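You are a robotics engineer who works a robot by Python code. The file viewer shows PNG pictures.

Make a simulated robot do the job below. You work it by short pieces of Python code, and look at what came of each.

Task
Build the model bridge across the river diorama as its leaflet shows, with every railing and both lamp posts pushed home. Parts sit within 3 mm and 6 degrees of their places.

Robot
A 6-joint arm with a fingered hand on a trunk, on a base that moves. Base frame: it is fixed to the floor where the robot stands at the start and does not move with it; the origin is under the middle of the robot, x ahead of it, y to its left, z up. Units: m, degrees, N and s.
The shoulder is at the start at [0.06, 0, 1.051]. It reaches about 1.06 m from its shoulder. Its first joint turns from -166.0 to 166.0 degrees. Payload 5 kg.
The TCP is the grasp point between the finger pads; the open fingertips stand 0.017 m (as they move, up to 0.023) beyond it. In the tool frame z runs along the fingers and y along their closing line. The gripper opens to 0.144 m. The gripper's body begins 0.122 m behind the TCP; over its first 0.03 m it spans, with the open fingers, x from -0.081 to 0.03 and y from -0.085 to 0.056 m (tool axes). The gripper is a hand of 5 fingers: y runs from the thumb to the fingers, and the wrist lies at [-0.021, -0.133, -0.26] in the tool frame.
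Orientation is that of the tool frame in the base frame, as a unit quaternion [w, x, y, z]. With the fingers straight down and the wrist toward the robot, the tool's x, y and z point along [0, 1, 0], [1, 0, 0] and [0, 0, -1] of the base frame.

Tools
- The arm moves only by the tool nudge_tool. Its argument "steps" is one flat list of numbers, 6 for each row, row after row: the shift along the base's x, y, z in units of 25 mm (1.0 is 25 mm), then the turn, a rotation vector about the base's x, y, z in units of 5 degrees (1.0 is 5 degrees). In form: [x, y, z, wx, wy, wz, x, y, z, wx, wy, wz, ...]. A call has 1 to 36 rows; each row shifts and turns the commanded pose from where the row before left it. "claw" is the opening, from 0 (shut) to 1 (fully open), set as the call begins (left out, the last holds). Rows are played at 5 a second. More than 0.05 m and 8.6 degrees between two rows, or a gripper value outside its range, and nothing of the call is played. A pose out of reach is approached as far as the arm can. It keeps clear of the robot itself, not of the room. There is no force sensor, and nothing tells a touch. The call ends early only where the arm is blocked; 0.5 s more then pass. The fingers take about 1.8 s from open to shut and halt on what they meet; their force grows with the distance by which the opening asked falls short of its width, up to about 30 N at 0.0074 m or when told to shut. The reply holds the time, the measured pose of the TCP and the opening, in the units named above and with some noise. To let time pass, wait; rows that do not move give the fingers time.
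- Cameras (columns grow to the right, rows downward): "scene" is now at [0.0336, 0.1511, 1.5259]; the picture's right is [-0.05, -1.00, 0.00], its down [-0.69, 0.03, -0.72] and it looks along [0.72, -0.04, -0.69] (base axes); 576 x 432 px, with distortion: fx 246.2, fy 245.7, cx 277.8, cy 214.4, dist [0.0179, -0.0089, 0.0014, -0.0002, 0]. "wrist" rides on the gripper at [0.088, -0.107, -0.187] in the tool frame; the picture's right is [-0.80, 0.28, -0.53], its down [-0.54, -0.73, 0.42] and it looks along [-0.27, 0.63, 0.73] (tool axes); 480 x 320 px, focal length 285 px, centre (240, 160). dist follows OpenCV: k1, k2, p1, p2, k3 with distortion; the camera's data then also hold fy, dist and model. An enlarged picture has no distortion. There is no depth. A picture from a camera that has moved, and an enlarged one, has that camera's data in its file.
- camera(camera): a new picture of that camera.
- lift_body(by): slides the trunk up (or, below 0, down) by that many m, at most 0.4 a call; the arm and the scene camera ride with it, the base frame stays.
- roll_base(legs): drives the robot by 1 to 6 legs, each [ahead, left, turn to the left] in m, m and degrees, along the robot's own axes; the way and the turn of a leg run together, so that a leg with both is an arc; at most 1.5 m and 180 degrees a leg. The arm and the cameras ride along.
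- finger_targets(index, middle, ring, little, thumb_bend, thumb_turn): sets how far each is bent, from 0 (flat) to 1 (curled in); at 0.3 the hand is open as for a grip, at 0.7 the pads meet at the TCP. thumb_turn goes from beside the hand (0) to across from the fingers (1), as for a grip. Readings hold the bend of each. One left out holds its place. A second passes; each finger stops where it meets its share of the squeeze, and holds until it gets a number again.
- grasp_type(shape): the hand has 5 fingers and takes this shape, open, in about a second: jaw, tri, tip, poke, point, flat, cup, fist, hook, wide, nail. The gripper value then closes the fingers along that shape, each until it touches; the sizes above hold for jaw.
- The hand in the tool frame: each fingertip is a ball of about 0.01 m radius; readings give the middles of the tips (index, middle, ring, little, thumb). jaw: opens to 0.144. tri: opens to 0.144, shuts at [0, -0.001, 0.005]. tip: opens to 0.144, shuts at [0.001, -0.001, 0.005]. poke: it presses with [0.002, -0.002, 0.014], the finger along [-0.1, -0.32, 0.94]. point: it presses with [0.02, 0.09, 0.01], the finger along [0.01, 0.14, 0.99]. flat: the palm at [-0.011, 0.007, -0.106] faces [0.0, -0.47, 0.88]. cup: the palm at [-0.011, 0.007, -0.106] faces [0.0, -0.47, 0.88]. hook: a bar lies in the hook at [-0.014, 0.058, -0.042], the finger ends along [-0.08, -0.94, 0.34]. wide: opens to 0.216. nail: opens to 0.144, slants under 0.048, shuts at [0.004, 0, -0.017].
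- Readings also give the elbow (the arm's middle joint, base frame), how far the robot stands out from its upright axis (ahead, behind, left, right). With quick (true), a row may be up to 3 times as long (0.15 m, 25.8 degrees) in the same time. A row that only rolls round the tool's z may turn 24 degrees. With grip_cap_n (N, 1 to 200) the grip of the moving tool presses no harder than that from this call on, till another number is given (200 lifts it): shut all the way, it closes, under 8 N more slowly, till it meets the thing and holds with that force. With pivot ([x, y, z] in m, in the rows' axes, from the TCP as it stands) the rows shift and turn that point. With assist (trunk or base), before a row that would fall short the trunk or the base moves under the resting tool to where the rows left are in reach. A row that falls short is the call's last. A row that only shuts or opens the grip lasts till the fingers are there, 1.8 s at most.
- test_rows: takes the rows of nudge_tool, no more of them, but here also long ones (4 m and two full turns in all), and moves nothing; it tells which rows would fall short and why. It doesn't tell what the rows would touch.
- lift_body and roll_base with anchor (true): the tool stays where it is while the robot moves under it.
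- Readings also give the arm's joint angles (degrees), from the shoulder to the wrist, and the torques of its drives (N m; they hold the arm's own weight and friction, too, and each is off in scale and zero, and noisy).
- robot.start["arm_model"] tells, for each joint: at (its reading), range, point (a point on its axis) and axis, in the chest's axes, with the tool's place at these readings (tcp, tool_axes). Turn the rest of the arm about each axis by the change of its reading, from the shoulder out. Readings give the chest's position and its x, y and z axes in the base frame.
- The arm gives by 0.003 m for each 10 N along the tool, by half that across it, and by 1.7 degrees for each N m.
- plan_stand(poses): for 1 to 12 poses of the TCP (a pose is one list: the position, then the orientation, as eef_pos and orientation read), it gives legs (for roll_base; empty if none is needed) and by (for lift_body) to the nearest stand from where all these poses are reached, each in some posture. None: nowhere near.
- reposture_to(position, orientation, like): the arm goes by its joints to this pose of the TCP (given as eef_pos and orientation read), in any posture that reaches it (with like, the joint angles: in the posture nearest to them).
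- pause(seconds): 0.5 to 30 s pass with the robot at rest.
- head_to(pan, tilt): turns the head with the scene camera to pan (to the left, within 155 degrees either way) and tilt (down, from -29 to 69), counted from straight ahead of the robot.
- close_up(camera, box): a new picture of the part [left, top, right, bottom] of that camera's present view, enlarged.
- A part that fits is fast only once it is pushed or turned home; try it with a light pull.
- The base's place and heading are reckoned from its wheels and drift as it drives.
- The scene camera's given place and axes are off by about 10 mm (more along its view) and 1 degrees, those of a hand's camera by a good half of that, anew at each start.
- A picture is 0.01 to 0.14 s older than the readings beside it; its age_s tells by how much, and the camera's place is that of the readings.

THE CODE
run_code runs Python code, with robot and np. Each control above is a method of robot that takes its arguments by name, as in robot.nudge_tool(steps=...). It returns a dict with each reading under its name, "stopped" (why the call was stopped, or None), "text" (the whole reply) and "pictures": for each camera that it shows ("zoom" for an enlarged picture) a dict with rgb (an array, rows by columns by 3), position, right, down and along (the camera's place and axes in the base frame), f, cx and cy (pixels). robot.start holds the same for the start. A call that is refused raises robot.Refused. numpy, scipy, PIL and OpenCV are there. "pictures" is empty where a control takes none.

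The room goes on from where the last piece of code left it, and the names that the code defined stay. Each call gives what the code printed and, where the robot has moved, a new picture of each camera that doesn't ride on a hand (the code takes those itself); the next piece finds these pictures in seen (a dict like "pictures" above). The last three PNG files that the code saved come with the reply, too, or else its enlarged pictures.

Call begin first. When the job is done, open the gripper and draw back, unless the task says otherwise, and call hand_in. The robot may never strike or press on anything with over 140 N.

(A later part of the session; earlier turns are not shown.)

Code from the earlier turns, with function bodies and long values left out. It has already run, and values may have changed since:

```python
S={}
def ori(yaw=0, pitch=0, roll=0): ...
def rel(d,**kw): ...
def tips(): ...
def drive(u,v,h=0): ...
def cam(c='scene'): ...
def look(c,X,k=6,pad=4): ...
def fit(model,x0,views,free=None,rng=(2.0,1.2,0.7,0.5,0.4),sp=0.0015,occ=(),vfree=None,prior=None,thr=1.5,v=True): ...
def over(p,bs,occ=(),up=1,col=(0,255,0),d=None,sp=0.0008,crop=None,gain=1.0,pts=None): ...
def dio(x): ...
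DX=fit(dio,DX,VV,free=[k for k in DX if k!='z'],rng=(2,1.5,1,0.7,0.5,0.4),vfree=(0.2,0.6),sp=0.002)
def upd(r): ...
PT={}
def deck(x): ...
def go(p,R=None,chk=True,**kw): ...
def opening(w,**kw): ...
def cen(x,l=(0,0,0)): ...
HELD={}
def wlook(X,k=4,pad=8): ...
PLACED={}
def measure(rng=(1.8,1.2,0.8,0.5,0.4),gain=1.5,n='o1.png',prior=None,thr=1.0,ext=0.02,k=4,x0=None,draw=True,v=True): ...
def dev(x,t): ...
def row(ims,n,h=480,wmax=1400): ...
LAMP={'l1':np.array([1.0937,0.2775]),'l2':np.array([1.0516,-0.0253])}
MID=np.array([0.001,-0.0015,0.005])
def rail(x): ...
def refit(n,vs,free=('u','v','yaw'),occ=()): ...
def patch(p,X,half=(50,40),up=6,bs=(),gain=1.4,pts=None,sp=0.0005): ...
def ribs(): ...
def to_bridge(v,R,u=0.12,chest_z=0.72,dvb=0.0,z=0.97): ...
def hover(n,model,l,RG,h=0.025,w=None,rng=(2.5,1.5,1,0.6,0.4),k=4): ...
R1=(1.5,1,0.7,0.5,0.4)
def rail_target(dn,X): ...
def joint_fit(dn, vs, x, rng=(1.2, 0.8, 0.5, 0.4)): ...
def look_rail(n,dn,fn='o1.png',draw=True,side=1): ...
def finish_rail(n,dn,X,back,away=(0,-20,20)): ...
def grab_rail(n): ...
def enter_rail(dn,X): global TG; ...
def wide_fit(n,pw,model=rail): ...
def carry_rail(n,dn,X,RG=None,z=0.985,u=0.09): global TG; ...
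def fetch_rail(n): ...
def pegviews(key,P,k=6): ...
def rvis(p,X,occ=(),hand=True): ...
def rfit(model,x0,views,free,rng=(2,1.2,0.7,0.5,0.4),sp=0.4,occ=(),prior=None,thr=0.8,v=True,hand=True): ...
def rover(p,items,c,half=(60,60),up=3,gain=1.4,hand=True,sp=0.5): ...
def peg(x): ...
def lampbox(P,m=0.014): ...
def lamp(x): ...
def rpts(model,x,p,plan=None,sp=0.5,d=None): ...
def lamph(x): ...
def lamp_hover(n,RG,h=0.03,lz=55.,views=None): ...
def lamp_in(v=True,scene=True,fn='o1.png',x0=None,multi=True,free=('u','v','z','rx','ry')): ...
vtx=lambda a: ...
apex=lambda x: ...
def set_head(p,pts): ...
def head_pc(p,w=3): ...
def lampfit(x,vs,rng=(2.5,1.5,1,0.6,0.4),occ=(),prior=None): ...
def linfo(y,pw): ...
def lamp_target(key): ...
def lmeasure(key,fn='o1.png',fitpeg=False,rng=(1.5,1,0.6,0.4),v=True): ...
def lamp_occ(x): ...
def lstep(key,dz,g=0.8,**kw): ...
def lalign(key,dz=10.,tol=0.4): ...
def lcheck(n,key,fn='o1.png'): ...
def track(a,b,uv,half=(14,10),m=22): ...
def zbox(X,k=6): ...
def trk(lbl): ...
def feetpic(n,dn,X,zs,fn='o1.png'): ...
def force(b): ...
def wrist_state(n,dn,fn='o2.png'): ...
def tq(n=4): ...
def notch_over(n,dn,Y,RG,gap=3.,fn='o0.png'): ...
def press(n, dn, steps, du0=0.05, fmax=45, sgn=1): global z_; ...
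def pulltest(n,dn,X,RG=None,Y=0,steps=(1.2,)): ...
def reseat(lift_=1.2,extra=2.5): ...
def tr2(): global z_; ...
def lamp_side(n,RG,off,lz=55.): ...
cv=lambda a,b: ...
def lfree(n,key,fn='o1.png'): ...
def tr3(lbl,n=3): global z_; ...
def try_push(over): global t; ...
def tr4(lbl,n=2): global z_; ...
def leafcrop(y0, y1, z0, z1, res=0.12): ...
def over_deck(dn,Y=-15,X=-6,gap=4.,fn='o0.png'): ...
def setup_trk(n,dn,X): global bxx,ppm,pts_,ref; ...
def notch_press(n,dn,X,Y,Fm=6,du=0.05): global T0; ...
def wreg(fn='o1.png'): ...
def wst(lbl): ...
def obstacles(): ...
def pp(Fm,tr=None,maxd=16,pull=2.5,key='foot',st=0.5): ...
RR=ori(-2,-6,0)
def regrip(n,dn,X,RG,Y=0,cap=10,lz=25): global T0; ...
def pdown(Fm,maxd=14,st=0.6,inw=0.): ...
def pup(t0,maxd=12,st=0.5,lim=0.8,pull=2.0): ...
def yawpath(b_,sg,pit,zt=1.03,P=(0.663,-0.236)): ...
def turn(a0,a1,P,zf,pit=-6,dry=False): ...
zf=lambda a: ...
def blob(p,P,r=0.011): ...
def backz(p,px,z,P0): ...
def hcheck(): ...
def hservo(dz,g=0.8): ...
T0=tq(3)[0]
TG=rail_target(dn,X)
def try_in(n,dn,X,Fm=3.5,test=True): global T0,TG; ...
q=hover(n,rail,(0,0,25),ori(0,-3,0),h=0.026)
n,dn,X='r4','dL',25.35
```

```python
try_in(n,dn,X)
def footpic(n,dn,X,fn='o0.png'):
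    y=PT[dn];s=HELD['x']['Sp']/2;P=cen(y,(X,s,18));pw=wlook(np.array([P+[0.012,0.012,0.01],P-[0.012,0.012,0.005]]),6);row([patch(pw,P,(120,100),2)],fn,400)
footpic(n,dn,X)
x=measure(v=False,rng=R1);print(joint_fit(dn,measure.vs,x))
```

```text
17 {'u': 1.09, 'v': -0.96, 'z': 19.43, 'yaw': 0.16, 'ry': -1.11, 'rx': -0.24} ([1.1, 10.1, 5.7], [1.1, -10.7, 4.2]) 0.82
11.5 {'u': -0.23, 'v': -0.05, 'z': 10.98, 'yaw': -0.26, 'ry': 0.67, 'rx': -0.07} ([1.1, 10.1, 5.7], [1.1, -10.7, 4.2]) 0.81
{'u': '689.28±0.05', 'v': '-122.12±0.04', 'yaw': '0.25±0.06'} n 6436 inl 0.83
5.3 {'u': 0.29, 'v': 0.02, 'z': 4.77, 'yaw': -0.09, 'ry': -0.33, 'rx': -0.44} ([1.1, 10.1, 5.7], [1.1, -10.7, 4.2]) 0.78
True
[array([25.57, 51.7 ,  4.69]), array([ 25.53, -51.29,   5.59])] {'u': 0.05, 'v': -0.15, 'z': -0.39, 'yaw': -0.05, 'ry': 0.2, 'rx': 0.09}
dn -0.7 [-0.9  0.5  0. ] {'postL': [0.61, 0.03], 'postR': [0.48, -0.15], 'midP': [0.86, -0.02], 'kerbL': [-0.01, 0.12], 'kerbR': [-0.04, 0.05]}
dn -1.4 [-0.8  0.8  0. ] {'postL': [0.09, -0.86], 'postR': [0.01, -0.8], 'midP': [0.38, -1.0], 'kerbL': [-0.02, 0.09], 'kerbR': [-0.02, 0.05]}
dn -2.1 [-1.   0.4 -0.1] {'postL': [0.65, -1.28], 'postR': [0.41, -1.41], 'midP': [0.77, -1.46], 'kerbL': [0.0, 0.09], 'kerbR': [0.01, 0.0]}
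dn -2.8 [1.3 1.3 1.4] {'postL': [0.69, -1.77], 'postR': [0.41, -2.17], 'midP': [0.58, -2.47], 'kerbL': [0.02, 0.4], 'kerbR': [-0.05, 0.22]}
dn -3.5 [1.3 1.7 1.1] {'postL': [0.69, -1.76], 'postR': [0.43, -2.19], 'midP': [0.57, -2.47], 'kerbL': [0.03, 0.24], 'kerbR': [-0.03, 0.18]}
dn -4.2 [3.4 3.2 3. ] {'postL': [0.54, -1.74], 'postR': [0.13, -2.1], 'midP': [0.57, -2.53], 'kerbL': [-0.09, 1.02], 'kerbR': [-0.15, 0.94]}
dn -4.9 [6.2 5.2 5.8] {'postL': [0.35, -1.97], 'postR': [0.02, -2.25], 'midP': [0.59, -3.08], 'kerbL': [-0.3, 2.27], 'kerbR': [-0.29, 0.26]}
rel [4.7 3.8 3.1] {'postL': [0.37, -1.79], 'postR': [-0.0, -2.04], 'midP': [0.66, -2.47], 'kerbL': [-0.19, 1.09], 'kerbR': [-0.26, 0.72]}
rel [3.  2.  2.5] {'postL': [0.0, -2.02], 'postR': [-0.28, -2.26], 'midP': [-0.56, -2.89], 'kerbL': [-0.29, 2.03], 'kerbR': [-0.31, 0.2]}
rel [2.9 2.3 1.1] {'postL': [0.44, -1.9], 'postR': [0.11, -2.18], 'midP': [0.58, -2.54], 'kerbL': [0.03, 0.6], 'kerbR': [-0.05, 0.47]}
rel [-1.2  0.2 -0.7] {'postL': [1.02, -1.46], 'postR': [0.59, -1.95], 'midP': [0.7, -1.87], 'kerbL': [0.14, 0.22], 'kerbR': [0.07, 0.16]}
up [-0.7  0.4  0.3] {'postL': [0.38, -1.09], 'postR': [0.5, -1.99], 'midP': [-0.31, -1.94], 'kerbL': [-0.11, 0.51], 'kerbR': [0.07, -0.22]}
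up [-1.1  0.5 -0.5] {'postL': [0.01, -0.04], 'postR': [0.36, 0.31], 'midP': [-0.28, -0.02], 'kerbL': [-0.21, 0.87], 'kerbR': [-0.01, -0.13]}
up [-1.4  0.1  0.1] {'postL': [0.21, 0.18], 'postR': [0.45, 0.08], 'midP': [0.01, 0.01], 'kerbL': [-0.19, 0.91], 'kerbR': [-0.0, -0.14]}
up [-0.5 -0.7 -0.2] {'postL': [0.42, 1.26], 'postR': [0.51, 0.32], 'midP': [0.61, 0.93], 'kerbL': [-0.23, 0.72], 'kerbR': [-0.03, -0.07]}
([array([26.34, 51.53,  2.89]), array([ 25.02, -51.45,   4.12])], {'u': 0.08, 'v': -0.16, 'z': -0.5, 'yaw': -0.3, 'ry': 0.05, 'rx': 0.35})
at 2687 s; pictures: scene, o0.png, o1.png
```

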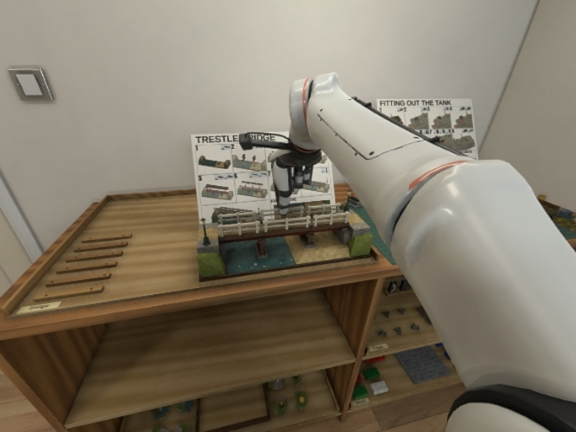

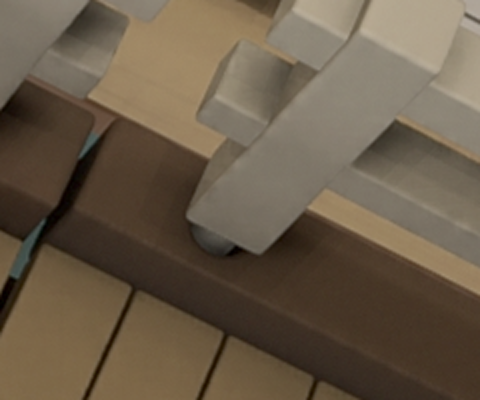

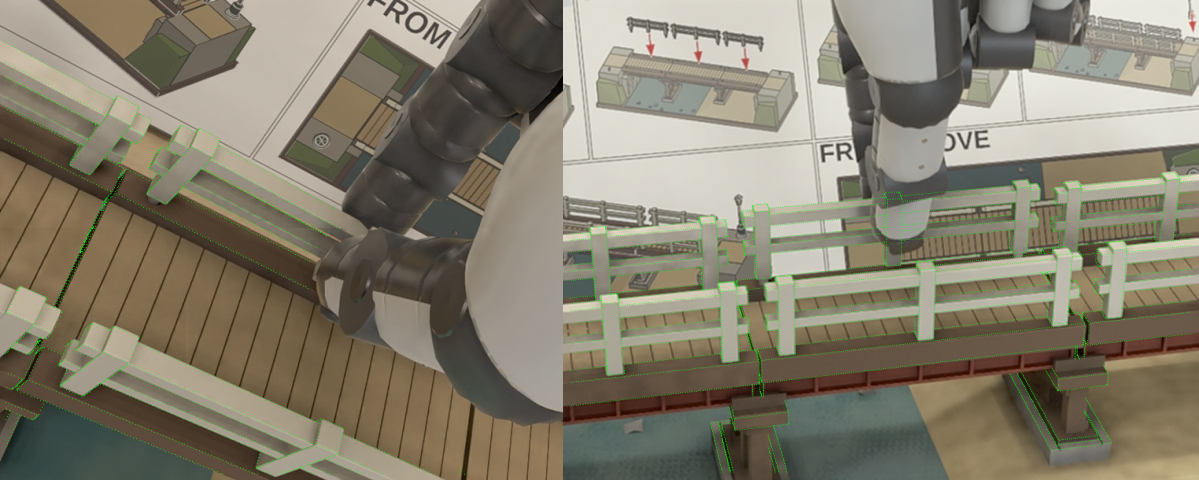

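```python
def final_in(n,dn,X,Fm=9):
    global T0,TG
    x=measure(v=False,rng=(1.8,1.2,0.8,0.5,0.4));refit(dn,measure.vs,occ=rail(measure.x));TG=rail_target(dn,X);print(dev(x,TG))
    ok=enter_rail(dn,X);print(ok)
    e,dd=joint_fit(dn,measure.vs,measure.x);print(e,dd)
    if not ok: return False
    sg=-np.sign(X)
    rel([0,0,-(np.mean([e[0][2],e[1][2]])-1.6)],v=False,step=0.001);setup_trk(n,dn,X);T0=tq(4)[0]
    rel([0,0,-1.4],v=False,step=0.001);k=0
    for i in range(10):
        rel([sg*0.2,0,-1.0],v=False,step=0.001);k+=1;F,t=tr4('dn',2)
        if (F[0]+F[1])/2>Fm or max(t['kerbL'][1],t['kerbR'][1])>3: break
    for i in range(k):
        rel([-sg*0.2,0,1.0],v=False,step=0.001);F,t=tr4('rel',2)
        if (F[0]+F[1])/2<2.6: break
    opening(0.013);tr4('open',1)
    PT[n]=dict(PT[n],**dict(rail_target(dn,X),z=894.8))
    rel([0,0,10],step=0.003,v=False);rel([0,0,12],step=0.006,v=False)
    print(look_rail(n,dn))
    refit(dn,look_rail.vs,occ=rail(PT[n]));PT[n]=dict(PT[n],**dict(rail_target(dn,X),z=894.8));PLACED[n]=(rail,PT[n]);return True
rel([0,0,4],v=False,step=0.0015);rel([0,0,14],v=False,step=0.003)
final_in(n,dn,X)
```

```text
{'u': '689.12±0.05', 'v': '-122.34±0.05', 'yaw': '-0.26±0.07'} n 6133 inl 0.76
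{'u': 0.84, 'v': -0.19, 'z': 21.12, 'yaw': -0.53, 'ry': -0.43, 'rx': -0.32}
17 {'u': -2.26, 'v': 0.28, 'z': 17.81, 'yaw': 1.79, 'ry': -0.34, 'rx': 1.01} ([1.1, 10.1, 5.7], [0.6, -10.7, 4.1]) 0.63
11.5 {'u': 1.15, 'v': -0.48, 'z': 10.77, 'yaw': 0.31, 'ry': 0.13, 'rx': -0.69} ([1.1, 10.1, 5.7], [0.6, -10.7, 4.1]) 0.75
{'u': '688.99±0.05', 'v': '-122.33±0.05', 'yaw': '-0.36±0.07'} n 6365 inl 0.76
10.3 {'u': 0.84, 'v': -0.59, 'z': 9.92, 'yaw': 0.04, 'ry': -0.15, 'rx': -0.49} ([1.1, 10.1, 5.7], [0.6, -10.7, 4.1]) 0.77
10.3 {'u': 0.39, 'v': 0.23, 'z': 10.67, 'yaw': -0.09, 'ry': -0.1, 'rx': -0.17} ([1.1, 10.1, 5.7], [0.6, -10.7, 4.1]) 0.77
5.3 {'u': 0.34, 'v': 0.15, 'z': 4.47, 'yaw': 0.02, 'ry': -0.24, 'rx': -0.21} ([1.1, 10.1, 5.7], [0.6, -10.7, 4.1]) 0.78
True
[array([25.71, 51.56,  4.24]), array([ 25.3 , -51.44,   5.19])] {'u': 0.24, 'v': 0.09, 'z': -0.31, 'yaw': 0.26, 'ry': 0.08, 'rx': 0.32}
dn [1.7 1.4 0.9] {'postL': [-0.31, -1.13], 'postR': [-0.34, -1.13], 'midP': [-0.56, -1.44], 'kerbL': [-0.06, 0.13], 'kerbR': [-0.04, 0.16]}
dn [6.1 3.4 3.2] {'postL': [-0.53, -1.32], 'postR': [-0.61, -1.37], 'midP': [-0.03, -1.54], 'kerbL': [-0.18, 0.33], 'kerbR': [-0.17, 0.24]}
dn [5.2 4.4 3.8] {'postL': [-0.53, -1.31], 'postR': [-0.6, -1.37], 'midP': [-0.14, -1.52], 'kerbL': [-0.18, 0.41], 'kerbR': [-0.13, 0.29]}
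dn [6.8 6.4 6.5] {'postL': [-0.33, -1.63], 'postR': [-0.35, -1.65], 'midP': [0.45, -2.05], 'kerbL': [-0.02, 0.01], 'kerbR': [-0.05, 0.08]}
dn [8.9 7.1 8.5] {'postL': [-0.31, -1.76], 'postR': [-0.34, -1.78], 'midP': [0.41, -2.55], 'kerbL': [-0.02, 0.05], 'kerbR': [-0.06, 0.11]}
dn [11.   9.3 10.1] {'postL': [-0.27, -1.84], 'postR': [-0.33, -1.87], 'midP': [0.09, -3.07], 'kerbL': [-0.01, 0.05], 'kerbR': [-0.06, 0.12]}
rel [9.2 8.5 8.3] {'postL': [-0.45, -1.63], 'postR': [-0.55, -1.57], 'midP': [-1.02, -2.85], 'kerbL': [-0.13, 0.08], 'kerbR': [-0.14, 0.15]}
rel [7.7 6.  5.8] {'postL': [-0.31, -1.62], 'postR': [-0.34, -1.58], 'midP': [-0.47, -2.45], 'kerbL': [0.02, 0.1], 'kerbR': [-0.03, 0.13]}
rel [5.9 4.2 4. ] {'postL': [-0.52, -1.42], 'postR': [-0.6, -1.41], 'midP': [-0.5, -1.98], 'kerbL': [-0.15, 0.37], 'kerbR': [-0.13, 0.25]}
rel [2.7 2.4 1.6] {'postL': [-0.13, -1.38], 'postR': [-0.25, -1.42], 'midP': [0.27, -1.49], 'kerbL': [0.07, 0.41], 'kerbR': [0.04, 0.24]}
open [ 0.5 -0.6  0. ] {'postL': [0.0, -1.62], 'postR': [-0.13, -1.49], 'midP': [0.7, -7.91], 'kerbL': [0.04, -0.26], 'kerbR': [0.06, 0.0]}
([array([25.36, 51.39,  0.73]), array([ 25.22, -51.61,   0.49])], {'u': -0.66, 'v': 0.06, 'z': -0.19, 'yaw': 0.09, 'ry': 0.36, 'rx': -0.03}, array([-0.1, -1.7,  0.7]))
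{'u': '688.32±0.04', 'v': '-122.21±0.05', 'yaw': '-0.23±0.04'} n 7354 inl 0.7
at 2717 s; pictures: scene, o1.png
```

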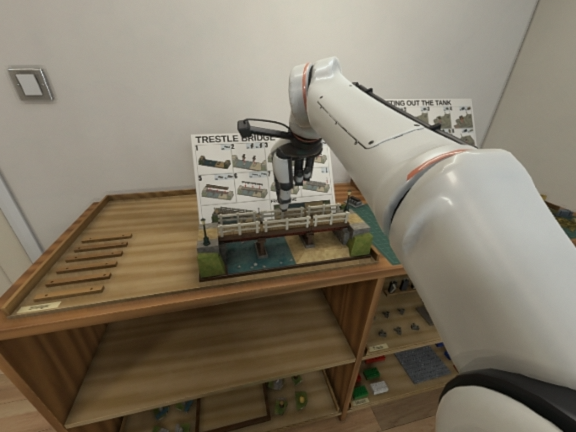

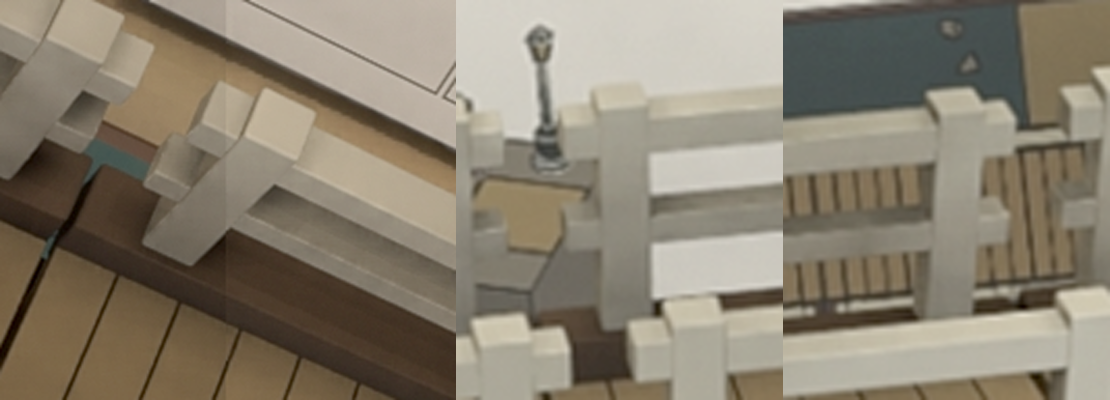

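```python
def take_out(n,dn,X,RG=None,Y=0,cap=14):
    RG=RR if RG is None else RG
    PT[n]=dict(PT[n],**dict(rail_target(dn,X),z=894.8));PLACED[n]=(rail,PT[n])
    regrip(n,dn,X,RG,Y=Y,cap=cap)
    for dz in(1.5,3):
        rel([0,0,dz],v=False,step=0.001);F,t=tr4('up')
        if min(t['kerbL'][1],t['kerbR'][1])>1.3 or F[1]<-2.5: print('deck follows / resists');return False
    rel([0,0,5],v=False,step=0.0015);rel([0,0,10],v=False,step=0.003)
    del PLACED[n]
    x=measure(x0=dict(PT[n],z=894.8+20.8),rng=(2.5,1.8,1.2,0.8,0.5,0.4));print(dev(x,rail_target(dn,X)));return True
rel([0,0,25],step=0.01,v=False)
to_bridge(-0.009,RR,z=0.99,u=0.12)
n,dn,X='r0','dB',25.35
print(take_out(n,dn,X))
```

```text
base [ 0.1183 -0.0092 -0.0953] None tcp [ 0.6909 -0.0103  0.9979]
{'u': '688.47±0.16', 'v': '-123.24±0.06', 'yaw': '-0.06±0.06'} n 574 inl 0.75
hover r0 {'u': -0.66, 'v': 1.79, 'z': 0.0, 'yaw': -0.26, 'ry': 0.0, 'rx': 0.0} 0.92
open [ 0.4 -0.1  0.2] {'postL': [-0.01, -0.01], 'postR': [-0.01, -0.02], 'midP': [-0.06, 0.05], 'kerbL': [-0.04, -0.11], 'kerbR': [-0.0, 0.11]}
w 0.0037 ([3.4, 10.3, 5.2], [0.1, -11.9, 2.8])
shut [ 0.3 -0.7 -0.6] {'postL': [-0.62, 1.15], 'postR': [-0.82, 2.54], 'midP': [-1.22, 4.33], 'kerbL': [-0.02, -0.17], 'kerbR': [-0.04, 1.23]}
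up [ 0.  -0.1 -0.9] {'postL': [-0.17, 3.68], 'postR': [-0.57, 3.24], 'midP': [-1.11, 5.95], 'kerbL': [0.02, -0.11], 'kerbR': [0.02, 1.17]}
up [ 1.5 -0.1  0.1] {'postL': [-0.96, 5.82], 'postR': [-1.33, 7.23], 'midP': [-1.98, 9.46], 'kerbL': [-0.0, -0.01], 'kerbR': [-0.11, 1.23]}
{'u': '714.45±0.15', 'v': '-7.78±0.08', 'z': '914.43±0.12', 'yaw': '1.91±0.16', 'ry': '0.33±0.25', 'rx': '1.22±0.12'} n 5677 inl 0.77
  cam corr [[0.1, -1.0, 0.0], [0.1, -0.5, -0.3]] q 0.75 inhand [ 1.8 -2.8 29.3] tool vis-cmd [-1.4  0.5 -0.2]
{'u': 0.46, 'v': 1.43, 'z': 20.13, 'yaw': 1.8, 'ry': 0.33, 'rx': 1.22}
True
at 2739 s; pictures: scene, o0.png, o1.png
```

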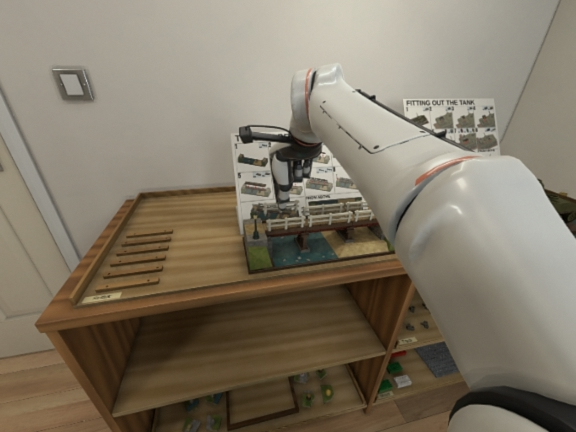

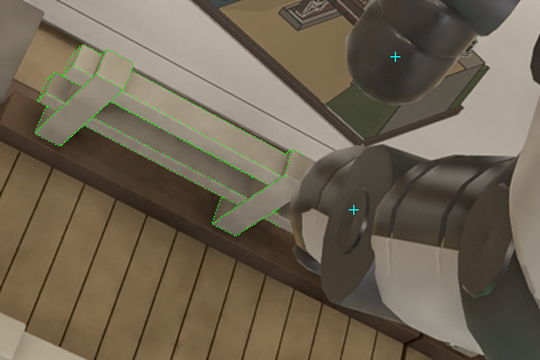

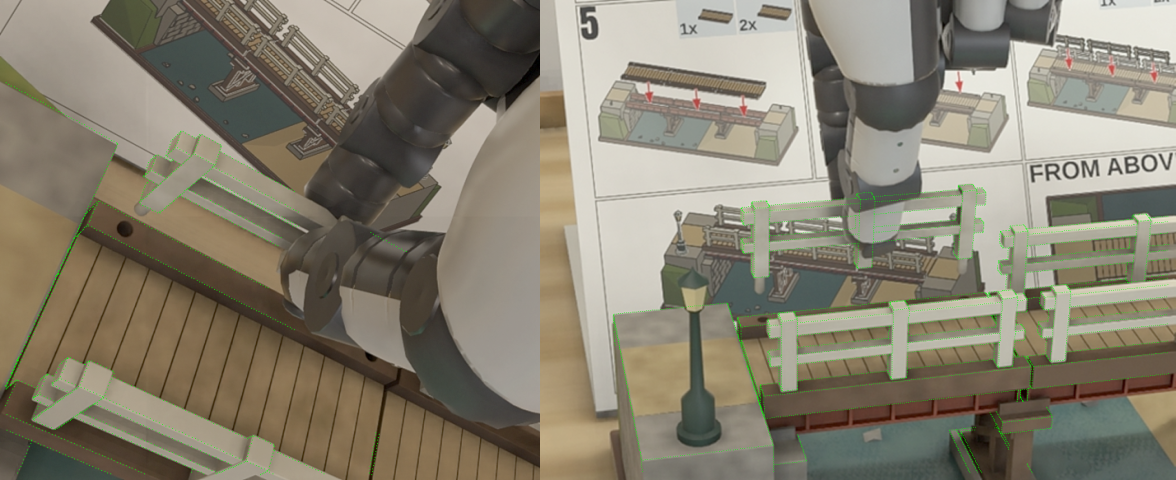

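```python
print(final_in(n,dn,X))
```

```text
{'u': '688.94±0.06', 'v': '-9.17±0.05', 'yaw': '0.34±0.08'} n 4338 inl 0.78
{'u': 0.09, 'v': 1.23, 'z': 20.19, 'yaw': 1.51, 'ry': 0.35, 'rx': 1.17}
17 {'u': 0.78, 'v': 1.48, 'z': 17.44, 'yaw': -0.62, 'ry': 0.65, 'rx': 0.58} ([3.4, 10.3, 5.2], [1.9, -12.1, 3.9]) 0.78
11.5 {'u': 0.44, 'v': 0.15, 'z': 11.4, 'yaw': -0.66, 'ry': 0.12, 'rx': 0.41} ([3.4, 10.3, 5.2], [2.2, -11.9, 2.6]) 0.78
{'u': '689.00±0.05', 'v': '-9.10±0.05', 'yaw': '0.43±0.08'} n 4498 inl 0.8
10.3 {'u': -0.15, 'v': 0.53, 'z': 10.8, 'yaw': 0.13, 'ry': 0.03, 'rx': 0.01} ([3.4, 10.3, 5.2], [2.2, -11.9, 2.6]) 0.78
10.3 {'u': 0.12, 'v': -0.06, 'z': 10.23, 'yaw': 0.16, 'ry': -0.07, 'rx': 0.05} ([3.4, 10.3, 5.2], [2.2, -11.9, 2.6]) 0.78
5.3 {'u': -0.27, 'v': -0.76, 'z': 4.6, 'yaw': -0.06, 'ry': 0.09, 'rx': 0.68} ([3.4, 10.3, 5.2], [2.2, -11.9, 2.6]) 0.82
True
[array([25.07, 40.59,  5.02]), array([ 25.65, -41.4 ,   3.82])] {'u': -0.34, 'v': -0.21, 'z': 0.23, 'yaw': -0.44, 'ry': 0.02, 'rx': -0.14}
dn [2.1 0.8 1.4] {'postL': [0.04, -2.08], 'postR': [-0.02, -1.36], 'midP': [0.21, -2.1], 'kerbL': [-0.02, -0.11], 'kerbR': [0.05, -0.05]}
dn [4.7 3.3 4.2] {'postL': [0.07, -2.32], 'postR': [0.05, -1.77], 'midP': [0.66, -2.5], 'kerbL': [-0.02, -0.13], 'kerbR': [0.08, -0.08]}
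dn [6.4 5.2 6.7] {'postL': [0.38, -2.57], 'postR': [0.31, -2.33], 'midP': [0.32, -3.44], 'kerbL': [0.02, -0.02], 'kerbR': [0.18, -0.15]}
dn [8.  5.7 7. ] {'postL': [0.05, -2.5], 'postR': [0.06, -2.05], 'midP': [-0.45, -3.44], 'kerbL': [0.06, -0.27], 'kerbR': [0.06, -0.15]}
dn [11.9  8.8 11.4] {'postL': [0.13, -2.69], 'postR': [0.11, -2.29], 'midP': [0.28, -3.99], 'kerbL': [0.04, -0.3], 'kerbR': [0.06, -0.21]}
rel [10.2  7.7  9.5] {'postL': [0.03, -2.53], 'postR': [0.03, -2.17], 'midP': [-0.56, -3.91], 'kerbL': [0.02, -0.35], 'kerbR': [0.03, -0.2]}
rel [6.5 5.5 6.5] {'postL': [0.12, -2.39], 'postR': [0.08, -1.99], 'midP': [-0.35, -3.47], 'kerbL': [-0.04, -0.19], 'kerbR': [0.1, -0.19]}
rel [4.9 3.5 3.8] {'postL': [0.56, -2.28], 'postR': [0.4, -2.14], 'midP': [0.68, -2.95], 'kerbL': [0.07, 0.09], 'kerbR': [0.31, 0.04]}
rel [2.9 1.7 1.9] {'postL': [0.23, -2.16], 'postR': [0.18, -1.77], 'midP': [0.5, -2.55], 'kerbL': [-0.02, -0.12], 'kerbR': [0.15, -0.04]}
open [0.7 0.5 0. ] {'postL': [0.42, -2.28], 'postR': [0.33, -2.01], 'midP': [2.08, -7.93], 'kerbL': [0.01, -0.08], 'kerbR': [0.26, 0.01]}
([array([24.96, 40.93,  0.83]), array([ 25.49, -41.07,   0.43])], {'u': -0.37, 'v': -0.26, 'z': 0.1, 'yaw': -0.23, 'ry': 0.19, 'rx': -0.21}, array([-0.2,  0.7,  1. ]))
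{'u': '688.75±0.04', 'v': '-9.33±0.04', 'yaw': '0.29±0.06'} n 5498 inl 0.84
True
at 2764 s; pictures: scene, o1.png
```

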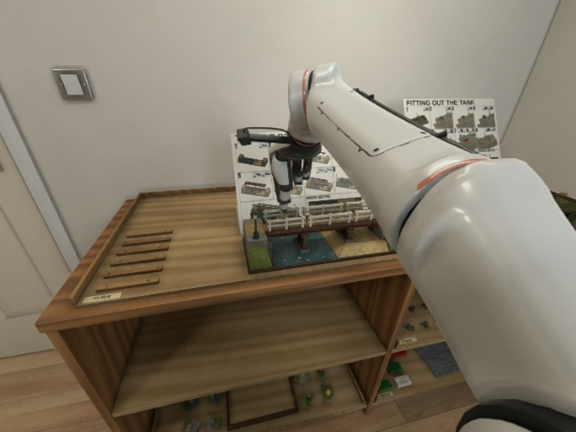

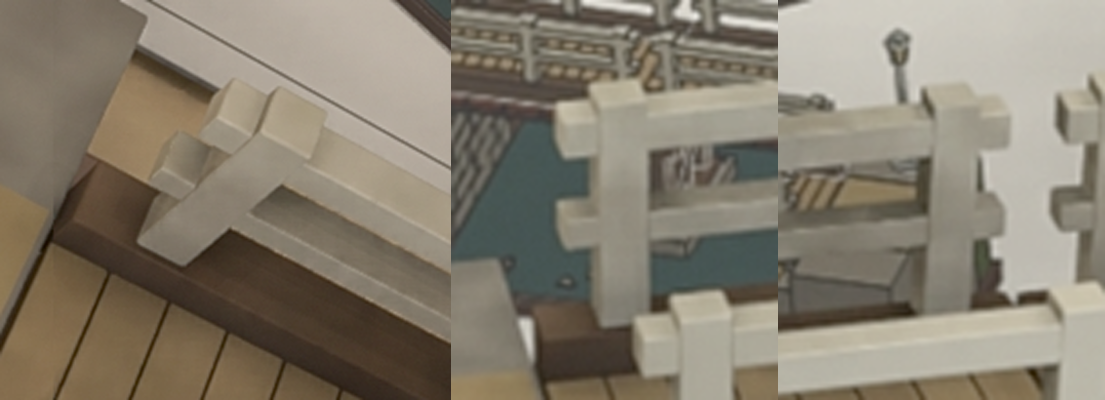

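```python
rel([0,0,25],step=0.01,v=False)
to_bridge(-0.236,RR,z=1.0,u=0.12)
print(LAMP,tips().round(4))
go([0.714,-0.236,0.975],RR,step=0.008)
Pl=np.array([[0.7283,-0.3121,0.957],[0.714,-0.236,0.92],[0.72,-0.33,1.06],[0.72,-0.2,1.06]])
ps=look('scene',Pl,4);row([over(ps,[],gain=1.2)],'o1.png',520)
```

```text
base [ 0.1235 -0.2347  0.0758] None tcp [ 0.6915 -0.2343  0.9975]
{'u': '690.75±0.15', 'v': '-122.82±0.05', 'yaw': '-0.01±0.05'} n 541 inl 0.81
{'l1': array([0.6482, 0.0674]), 'l2': array([ 0.7283, -0.3121])} [[ 0.0014  0.0163  0.0061]
 [-0.0131 -0.0058 -0.0671]
 [-0.0351 -0.0104 -0.0785]
 [-0.0523 -0.0122 -0.0882]
 [-0.0006 -0.0182  0.0046]]
at [ 0.7135 -0.2346  0.9722] err [-0.9 -0.4  1.8] [-0.   0.1 -0.1] w 0.0127 q [2.5, -8.7, 0.0, 84.1, -19.7, 72.5, -20.7]
at 2771 s; pictures: scene, o1.png
```

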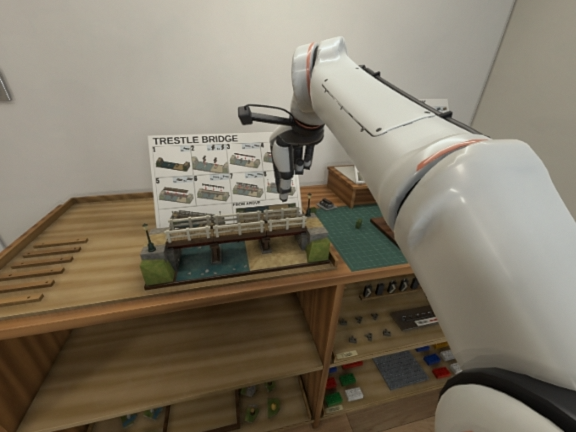

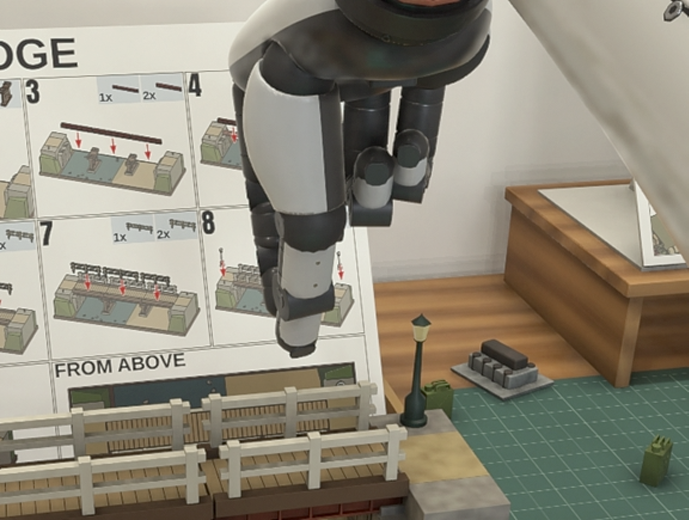

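```python
del LAMP['l2']
n,dn,X='r2','dA',25.35
PT[n]=dict(PT[n],**dict(rail_target(dn,X),z=894.8));G=cen(PT[n],(0,0,25))
go(G-RR@MID+[0,0,0.025],RR,step=0.005,v=False);p1=look('scene',Pl-[0,0,0.03],4)
go(G-RR@MID+[0,0,0.014],RR,step=0.004,v=False);p2=look('scene',Pl-[0,0,0.03],4)
row([over(p1,[],gain=1.2),over(p2,[],gain=1.2),cam('wrist')['rgb']],'o1.png',420)
```

```text
at 2773 s; pictures: scene, o1.png
```

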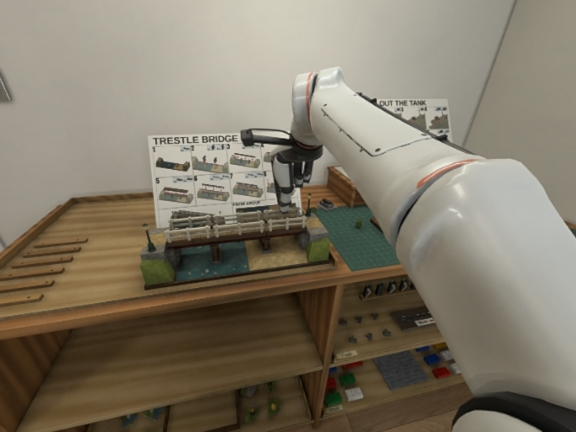

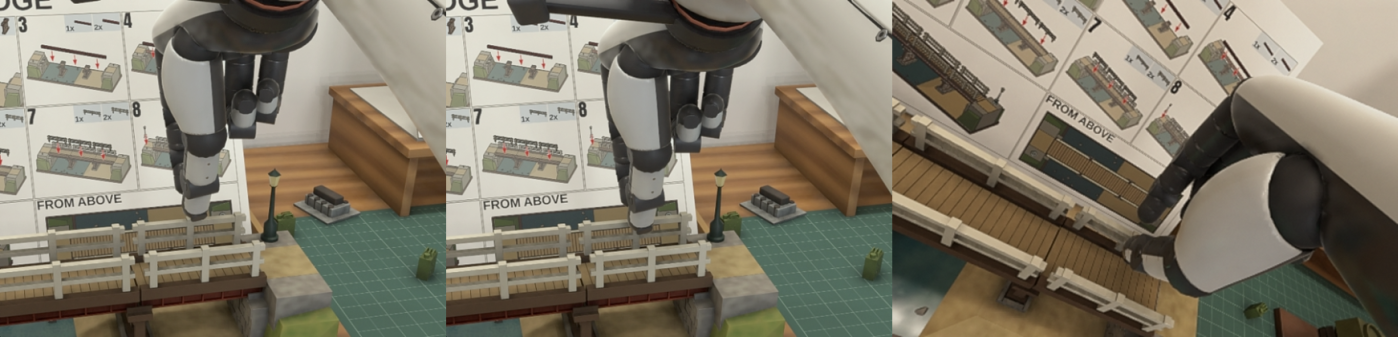

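```python
print(take_out(n,dn,X))
```

```text
hover r2 {'u': -0.41, 'v': -0.17, 'z': 0.0, 'yaw': 0.11, 'ry': 0.0, 'rx': 0.0} 0.85
open [-0.8 -1.   0. ] {'postL': [0.0, 0.0], 'postR': [0.0, -0.02], 'midP': [-0.05, 0.32], 'kerbL': [0.01, 0.04], 'kerbR': [0.03, 0.04]}
w 0.0034 ([1.2, 11.2, 4.8], [-0.2, -11.5, 4.1])
shut [-0.5 -0.6 -0.6] {'postL': [-0.63, -0.14], 'postR': [-0.6, 2.51], 'midP': [-1.36, 5.78], 'kerbL': [-0.13, 1.13], 'kerbR': [-0.42, 0.82]}
up [-0.4 -0.1 -0.4] {'postL': [-1.09, 3.62], 'postR': [-1.2, 4.1], 'midP': [-1.78, 7.49], 'kerbL': [-0.14, 0.98], 'kerbR': [-0.55, 0.76]}
up [-0.7 -0.5 -0.5] {'postL': [-1.05, 6.6], 'postR': [-0.85, 6.91], 'midP': [-1.64, 10.61], 'kerbL': [-0.04, 0.73], 'kerbR': [-0.51, 0.86]}
{'u': '717.29±0.15', 'v': '-235.56±0.07', 'z': '916.06±0.11', 'yaw': '2.06±0.16', 'ry': '-1.23±0.28', 'rx': '-0.58±0.12'} n 6075 inl 0.77
  cam corr [[0.9, 0.4, -0.5], [0.9, 0.1, 0.1]] q 0.77 inhand [ 1.6 -2.  28. ] tool vis-cmd [ 2.6 -0.4  0.2]
{'u': 3.03, 'v': 0.58, 'z': 21.76, 'yaw': 2.39, 'ry': -1.23, 'rx': -0.58}
True
at 2789 s; pictures: scene, o0.png, o1.png
```

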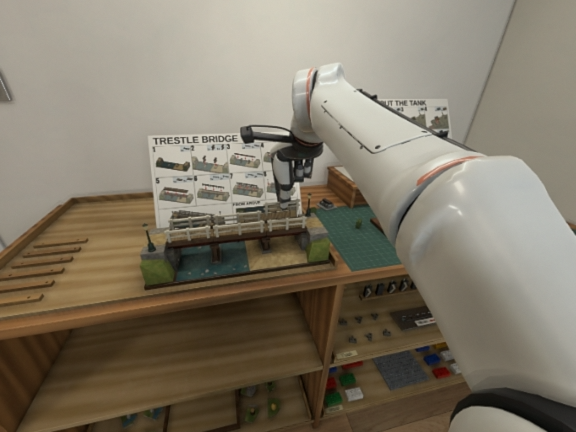

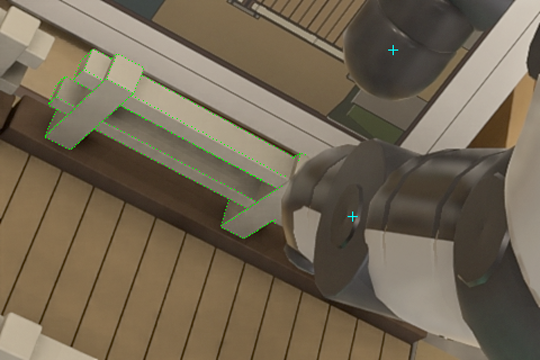

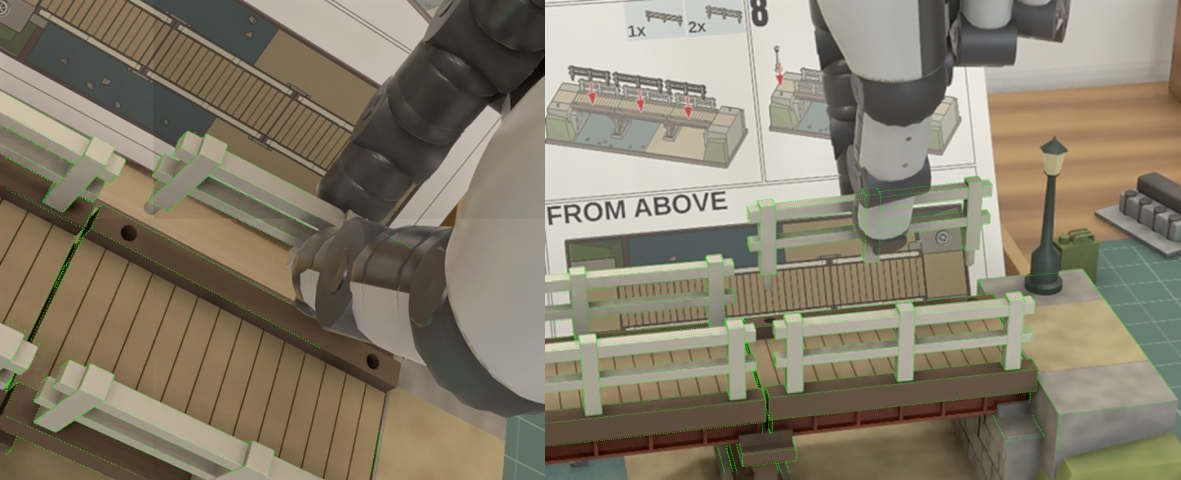

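```python
SIDE={'r0':('dB',25.35),'r4':('dL',25.35),'r2':('dA',25.35),'r3':('dB',-25.35),'r1':('dL',-25.35),'r5':('dA',-25.35)}
def sync():
    for k,(d_,X_) in SIDE.items():
        if k in PLACED: PT[k]=dict(PT[k],**dict(rail_target(d_,X_),z=894.8));PLACED[k]=(rail,PT[k])
def deckfit(dn,vs,occ=()):
    sib=[k for k,(d_,X_) in SIDE.items() if d_==dn and k in PLACED];st=dio(DX)+ribs()+[b for k,(mm,y) in PLACED.items() if k!=dn and k not in sib for b in mm(y)]
    def m(y):
        out=deck(y)
        for k in sib:
            c=cen(y,(SIDE[k][1],0,15.5))*1000;out=out+rail(dict(PT[k],u=c[0],v=c[1],yaw=y['yaw']))
        return out
    best=None
    for du in(0,1.3,-1.3):
        y=fit(lambda y:st+m(y),dict(PT[dn],u=PT[dn]['u']+du),list(vs),free=['u','v','yaw'],rng=(1.5,1.0,0.7,0.5,0.4),vfree=(0.5,1.0),thr=1.0,occ=occ,sp=0.001,prior=dict(u=2,v=2,yaw=2),v=False)
        if best is None or fit.q>best[0]: best=(fit.q,y)
    y=best[1];PT[dn]=y;PLACED[dn]=(deck,y);sync();print(dn,{k:round(y[k],2) for k in('u','v','yaw')},round(best[0],2))
deckfit(dn,measure.vs,rail(measure.x));x=measure();deckfit(dn,measure.vs,rail(measure.x))
```

```text
dA {'u': 688.79, 'v': -235.89, 'yaw': -0.25} 0.8
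{'u': '717.44±0.15', 'v': '-235.51±0.07', 'z': '915.92±0.11', 'yaw': '2.23±0.16', 'ry': '-1.43±0.28', 'rx': '-0.56±0.12'} n 6031 inl 0.81
  cam corr [[0.7, 0.4, -0.3], [0.4, 0.3, -0.3]] q 0.82 inhand [ 1.5 -1.6 28.4] tool vis-cmd [ 2.3 -0.3  0.5]
dA {'u': 688.66, 'v': -235.8, 'yaw': -0.25} 0.83
at 2789 s; pictures: o1.png
```

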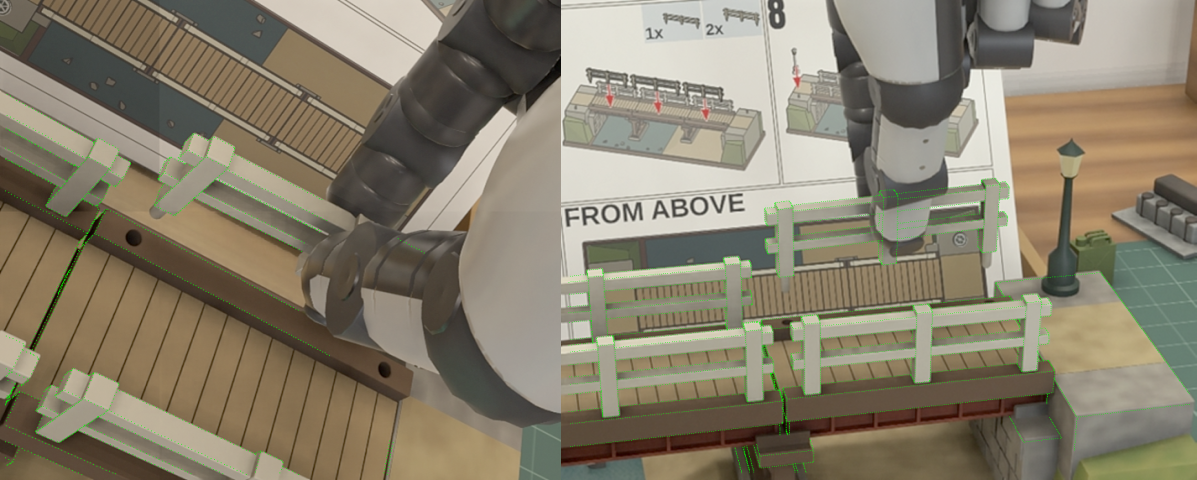

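```python
print(final_in(n,dn,X));sync()
```

```text
{'u': '688.68±0.05', 'v': '-235.68±0.05', 'yaw': '-0.33±0.08'} n 4735 inl 0.84
{'u': 3.28, 'v': 0.32, 'z': 21.63, 'yaw': 2.51, 'ry': -1.44, 'rx': -0.54}
17 {'u': 0.86, 'v': -0.49, 'z': 16.68, 'yaw': 0.58, 'ry': -0.3, 'rx': -0.27} ([1.2, 11.2, 4.8], [-0.2, -11.5, 4.1]) 0.81
11.5 {'u': -0.01, 'v': 1.08, 'z': 11.38, 'yaw': -0.27, 'ry': 1.46, 'rx': 0.18} ([2.6, 10.8, 6.2], [-0.2, -11.5, 4.1]) 0.8
{'u': '688.69±0.06', 'v': '-235.71±0.05', 'yaw': '-0.38±0.08'} n 4992 inl 0.82
10.3 {'u': -0.06, 'v': -0.65, 'z': 10.63, 'yaw': -0.19, 'ry': 0.44, 'rx': -0.02} ([2.6, 10.8, 6.2], [-0.2, -11.5, 4.1]) 0.79
10.3 {'u': -0.05, 'v': -0.04, 'z': 10.25, 'yaw': -0.33, 'ry': -0.64, 'rx': -0.12} ([2.6, 10.8, 6.2], [-0.2, -11.5, 4.1]) 0.8
5.3 {'u': 0.37, 'v': -0.35, 'z': 4.81, 'yaw': -0.49, 'ry': 0.18, 'rx': -0.1} ([2.6, 10.8, 6.2], [-0.2, -11.5, 4.1]) 0.8
True
[array([26.  , 40.59,  4.85]), array([ 25.44, -41.41,   4.63])] {'u': -0.02, 'v': 0.04, 'z': 0.11, 'yaw': -0.07, 'ry': 0.05, 'rx': -0.25}
dn [2.5 3.5 3.8] {'postL': [-0.11, -0.57], 'postR': [-0.29, -0.25], 'midP': [-0.11, -0.65], 'kerbL': [-0.19, -0.31], 'kerbR': [-0.3, 0.53]}
dn [7.  5.1 6.5] {'postL': [-0.01, -0.92], 'postR': [-0.18, -0.51], 'midP': [-0.32, -1.01], 'kerbL': [-0.16, -0.31], 'kerbR': [-0.16, -0.12]}
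dn [6.8 5.5 6.2] {'postL': [0.0, -0.91], 'postR': [-0.17, -0.51], 'midP': [-0.32, -1.01], 'kerbL': [-0.16, -0.29], 'kerbR': [-0.15, -0.12]}
dn [8.1 7.2 8.6] {'postL': [-0.14, -1.1], 'postR': [-0.32, -0.53], 'midP': [-0.64, -1.37], 'kerbL': [-0.27, -0.25], 'kerbR': [-0.36, 0.42]}
dn [11.7  8.   9.5] {'postL': [-0.1, -1.25], 'postR': [-0.18, -0.86], 'midP': [-0.49, -1.84], 'kerbL': [-0.26, -0.27], 'kerbR': [-0.03, -0.28]}
rel [8.7 7.8 7.6] {'postL': [-0.49, -1.08], 'postR': [-0.47, -0.69], 'midP': [-0.56, -1.53], 'kerbL': [-0.44, 0.2], 'kerbR': [-0.34, 0.5]}
rel [6.2 5.2 5.1] {'postL': [0.16, -1.11], 'postR': [-0.13, -0.5], 'midP': [-0.36, -1.37], 'kerbL': [0.02, -0.32], 'kerbR': [-0.04, -0.02]}
rel [3.8 3.8 4. ] {'postL': [-0.12, -0.63], 'postR': [-0.32, -0.23], 'midP': [-0.54, -0.91], 'kerbL': [-0.08, 0.0], 'kerbR': [-0.11, 0.07]}
rel [2.1 1.2 2.4] {'postL': [0.05, -0.99], 'postR': [-0.19, -0.44], 'midP': [0.01, -0.64], 'kerbL': [-0.05, -0.47], 'kerbR': [-0.08, -0.07]}
open [-0.9  0.2  0. ] {'postL': [0.31, -1.4], 'postR': [0.0, -0.63], 'midP': [1.44, -7.12], 'kerbL': [0.01, -0.77], 'kerbR': [0.02, -0.09]}
([array([24.83, 40.84,  1.17]), array([ 25.27, -41.16,   0.82])], {'u': -0.22, 'v': 0.1, 'z': -0.22, 'yaw': 0.25, 'ry': 0.43, 'rx': -0.41}, array([ 1.8, -0.3,  0.4]))
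{'u': '688.51±0.04', 'v': '-235.46±0.05', 'yaw': '0.09±0.05'} n 5555 inl 0.77
True
at 2817 s; pictures: scene, o1.png
```

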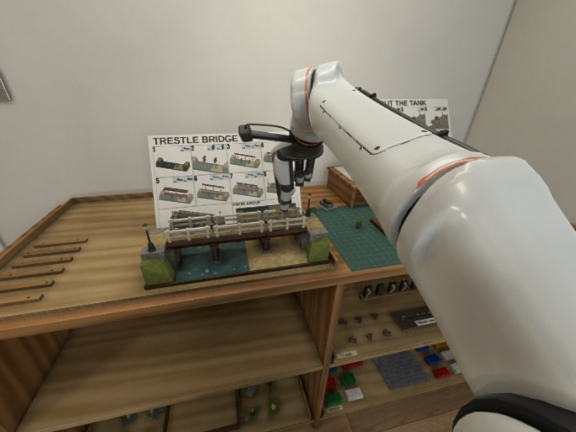

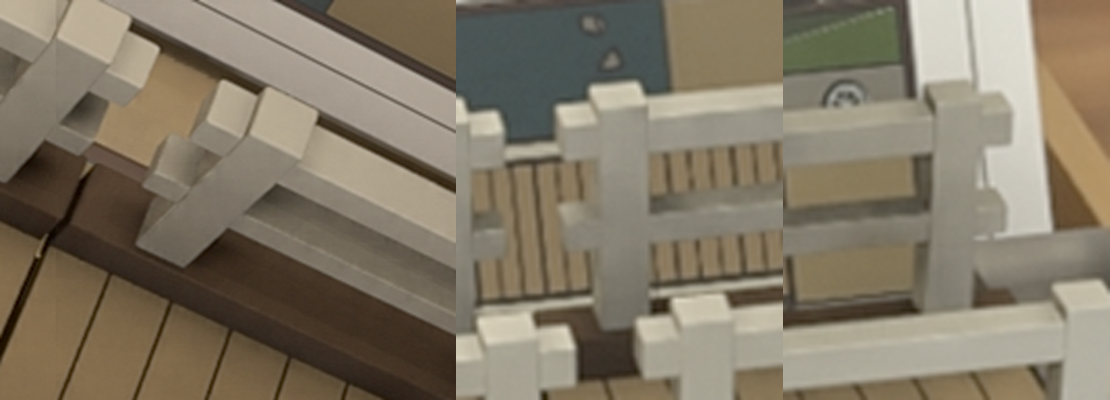

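```python
rel([0,0,22],step=0.008,v=False);LAMP['l2']=np.array([0.7283,-0.3121])
go([0.68,-0.236,0.99],RR,v=False);to_bridge(-0.236,RR,z=0.99,u=0.09)
n,dn,X='r5','dA',-25.35
if take_out(n,dn,X):
    deckfit(dn,measure.vs,rail(measure.x));print(final_in(n,dn,X));sync()
```

```text
base [ 0.0894 -0.2382  0.1058] None tcp [ 0.6909 -0.2373  0.9972]
{'u': '688.63±0.15', 'v': '-122.58±0.06', 'yaw': '-0.03±0.05'} n 586 inl 0.76
hover r5 {'u': -1.2, 'v': -0.22, 'z': 0.0, 'yaw': -0.05, 'ry': 0.0, 'rx': 0.0} 0.88
open [ 0.4 -0.3 -0.2] {'postL': [0.01, 0.11], 'postR': [-0.01, 0.12], 'midP': [0.18, 0.13], 'kerbL': [-0.01, 0.07], 'kerbR': [0.01, 0.01]}
w 0.0063 ([1.6, 10.7, 4.7], [0.1, -11.9, 3.0])
shut [-0.2  0.2 -0.7] {'postL': [-0.34, 1.62], 'postR': [-0.49, 1.96], 'midP': [-1.47, 5.27], 'kerbL': [0.08, 0.48], 'kerbR': [-0.38, 0.77]}
up [-0.5  0.3 -0.7] {'postL': [-0.19, 3.12], 'postR': [-0.27, 2.32], 'midP': [-0.97, 6.34], 'kerbL': [0.07, 0.56], 'kerbR': [-0.39, 0.78]}
up [-1.3  0.1 -0.7] {'postL': [0.15, 6.45], 'postR': [0.15, 4.85], 'midP': [-0.51, 9.74], 'kerbL': [0.1, 0.52], 'kerbR': [-0.38, 0.76]}
{'u': '664.14±0.15', 'v': '-236.04±0.07', 'z': '916.23±0.12', 'yaw': '0.50±0.17', 'ry': '0.33±0.29', 'rx': '-0.51±0.12'} n 6868 inl 0.76
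  cam corr [[0.1, 0.3, 0.4], [0.1, 0.3, 0.1]] q 0.74 inhand [ 0.4 -2.5 29.1] tool vis-cmd [0.6 1.  2. ]
{'u': 0.97, 'v': -0.53, 'z': 21.93, 'yaw': 0.4, 'ry': 0.33, 'rx': -0.51}
dA {'u': 688.78, 'v': -235.69, 'yaw': 0.33} 0.78
{'u': '688.85±0.05', 'v': '-235.39±0.05', 'yaw': '0.45±0.08'} n 5566 inl 0.78
{'u': 0.86, 'v': -0.54, 'z': 21.84, 'yaw': 0.1, 'ry': 0.31, 'rx': -0.53}
17 {'u': -0.52, 'v': 0.57, 'z': 16.75, 'yaw': 0.16, 'ry': 0.12, 'rx': -0.08} ([1.6, 10.7, 4.7], [0.1, -11.9, 3.0]) 0.76
11.5 {'u': 0.04, 'v': -0.34, 'z': 11.39, 'yaw': -0.94, 'ry': 0.02, 'rx': 0.36} ([1.6, 10.7, 4.7], [0.7, -10.3, 3.8]) 0.76
{'u': '688.89±0.06', 'v': '-235.43±0.05', 'yaw': '0.41±0.09'} n 5432 inl 0.77
10.3 {'u': -0.2, 'v': 0.48, 'z': 10.35, 'yaw': -0.86, 'ry': -0.06, 'rx': 0.35} ([1.6, 10.7, 4.7], [0.7, -10.3, 3.8]) 0.74
10.3 {'u': 0.88, 'v': 0.45, 'z': 10.49, 'yaw': -0.01, 'ry': -0.11, 'rx': 0.15} ([1.6, 10.7, 4.7], [0.7, -10.3, 3.8]) 0.74
10.3 {'u': 0.05, 'v': 0.16, 'z': 9.86, 'yaw': -0.07, 'ry': -0.23, 'rx': 0.17} ([1.6, 10.7, 4.7], [0.7, -10.3, 3.8]) 0.73
5.3 {'u': -0.44, 'v': -0.25, 'z': 5.61, 'yaw': -0.12, 'ry': -0.06, 'rx': -0.23} ([1.6, 10.7, 4.7], [0.7, -10.3, 3.8]) 0.73
True
[array([-25.52,  40.65,   5.2 ]), array([-25.58, -41.35,   5.22])] {'u': -0.34, 'v': 0.07, 'z': 0.56, 'yaw': -0.03, 'ry': -0.01, 'rx': -0.21}
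dn [4.6 3.6 2.5] {'postL': [0.49, -1.46], 'postR': [0.33, -1.65], 'midP': [0.73, -2.31], 'kerbL': [0.11, 0.04], 'kerbR': [0.06, -0.03]}
dn [5.6 3.1 3. ] {'postL': [0.23, -1.44], 'postR': [0.07, -1.7], 'midP': [0.48, -2.26], 'kerbL': [-0.03, 0.01], 'kerbR': [-0.03, -0.08]}
dn [6.7 5.3 3.5] {'postL': [0.45, -1.51], 'postR': [0.28, -1.65], 'midP': [0.57, -2.47], 'kerbL': [0.08, -0.01], 'kerbR': [0.03, -0.07]}
dn [9.4 7.2 6.2] {'postL': [0.24, -1.57], 'postR': [0.01, -1.74], 'midP': [0.42, -2.86], 'kerbL': [-0.04, -0.05], 'kerbR': [-0.06, -0.16]}
dn [11.8  8.9  6.9] {'postL': [0.17, -1.53], 'postR': [-0.01, -1.69], 'midP': [0.28, -2.99], 'kerbL': [-0.05, -0.08], 'kerbR': [-0.11, -0.22]}
rel [9.4 8.3 4.4] {'postL': [0.01, -1.56], 'postR': [-0.14, -1.64], 'midP': [-0.03, -3.1], 'kerbL': [-0.14, -0.05], 'kerbR': [-0.16, -0.24]}
rel [7.7 5.5 5.4] {'postL': [-0.03, -1.56], 'postR': [-0.16, -1.62], 'midP': [0.01, -2.97], 'kerbL': [-0.13, -0.03], 'kerbR': [-0.11, -0.14]}
rel [5.6 3.3 3.7] {'postL': [-0.04, -1.51], 'postR': [-0.28, -1.74], 'midP': [0.1, -2.71], 'kerbL': [-0.14, 0.03], 'kerbR': [-0.12, -0.12]}
rel [3.2 3.2 3. ] {'postL': [-0.44, -1.95], 'postR': [-0.66, -2.01], 'midP': [-0.37, -2.94], 'kerbL': [-0.3, 0.06], 'kerbR': [-0.09, -0.13]}
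rel [3.  2.2 2.9] {'postL': [-0.45, -1.96], 'postR': [-0.67, -2.0], 'midP': [-0.38, -2.95], 'kerbL': [-0.32, 0.04], 'kerbR': [-0.1, -0.13]}
open [0.1 1.8 0.3] {'postL': [0.13, -1.61], 'postR': [0.05, -1.67], 'midP': [0.7, -5.13], 'kerbL': [-0.19, 0.0], 'kerbR': [-0.05, 0.03]}
([array([-24.82,  40.42,  -0.09]), array([-25.39, -41.57,   0.88])], {'u': -0.28, 'v': 0.14, 'z': 0.29, 'yaw': -0.23, 'ry': -0.11, 'rx': -0.26}, array([0.3, 1.2, 2.4]))
{'u': '688.83±0.06', 'v': '-235.30±0.05', 'yaw': '0.38±0.08'} n 5144 inl 0.78
True
at 2867 s; pictures: scene, o0.png, o1.png
```

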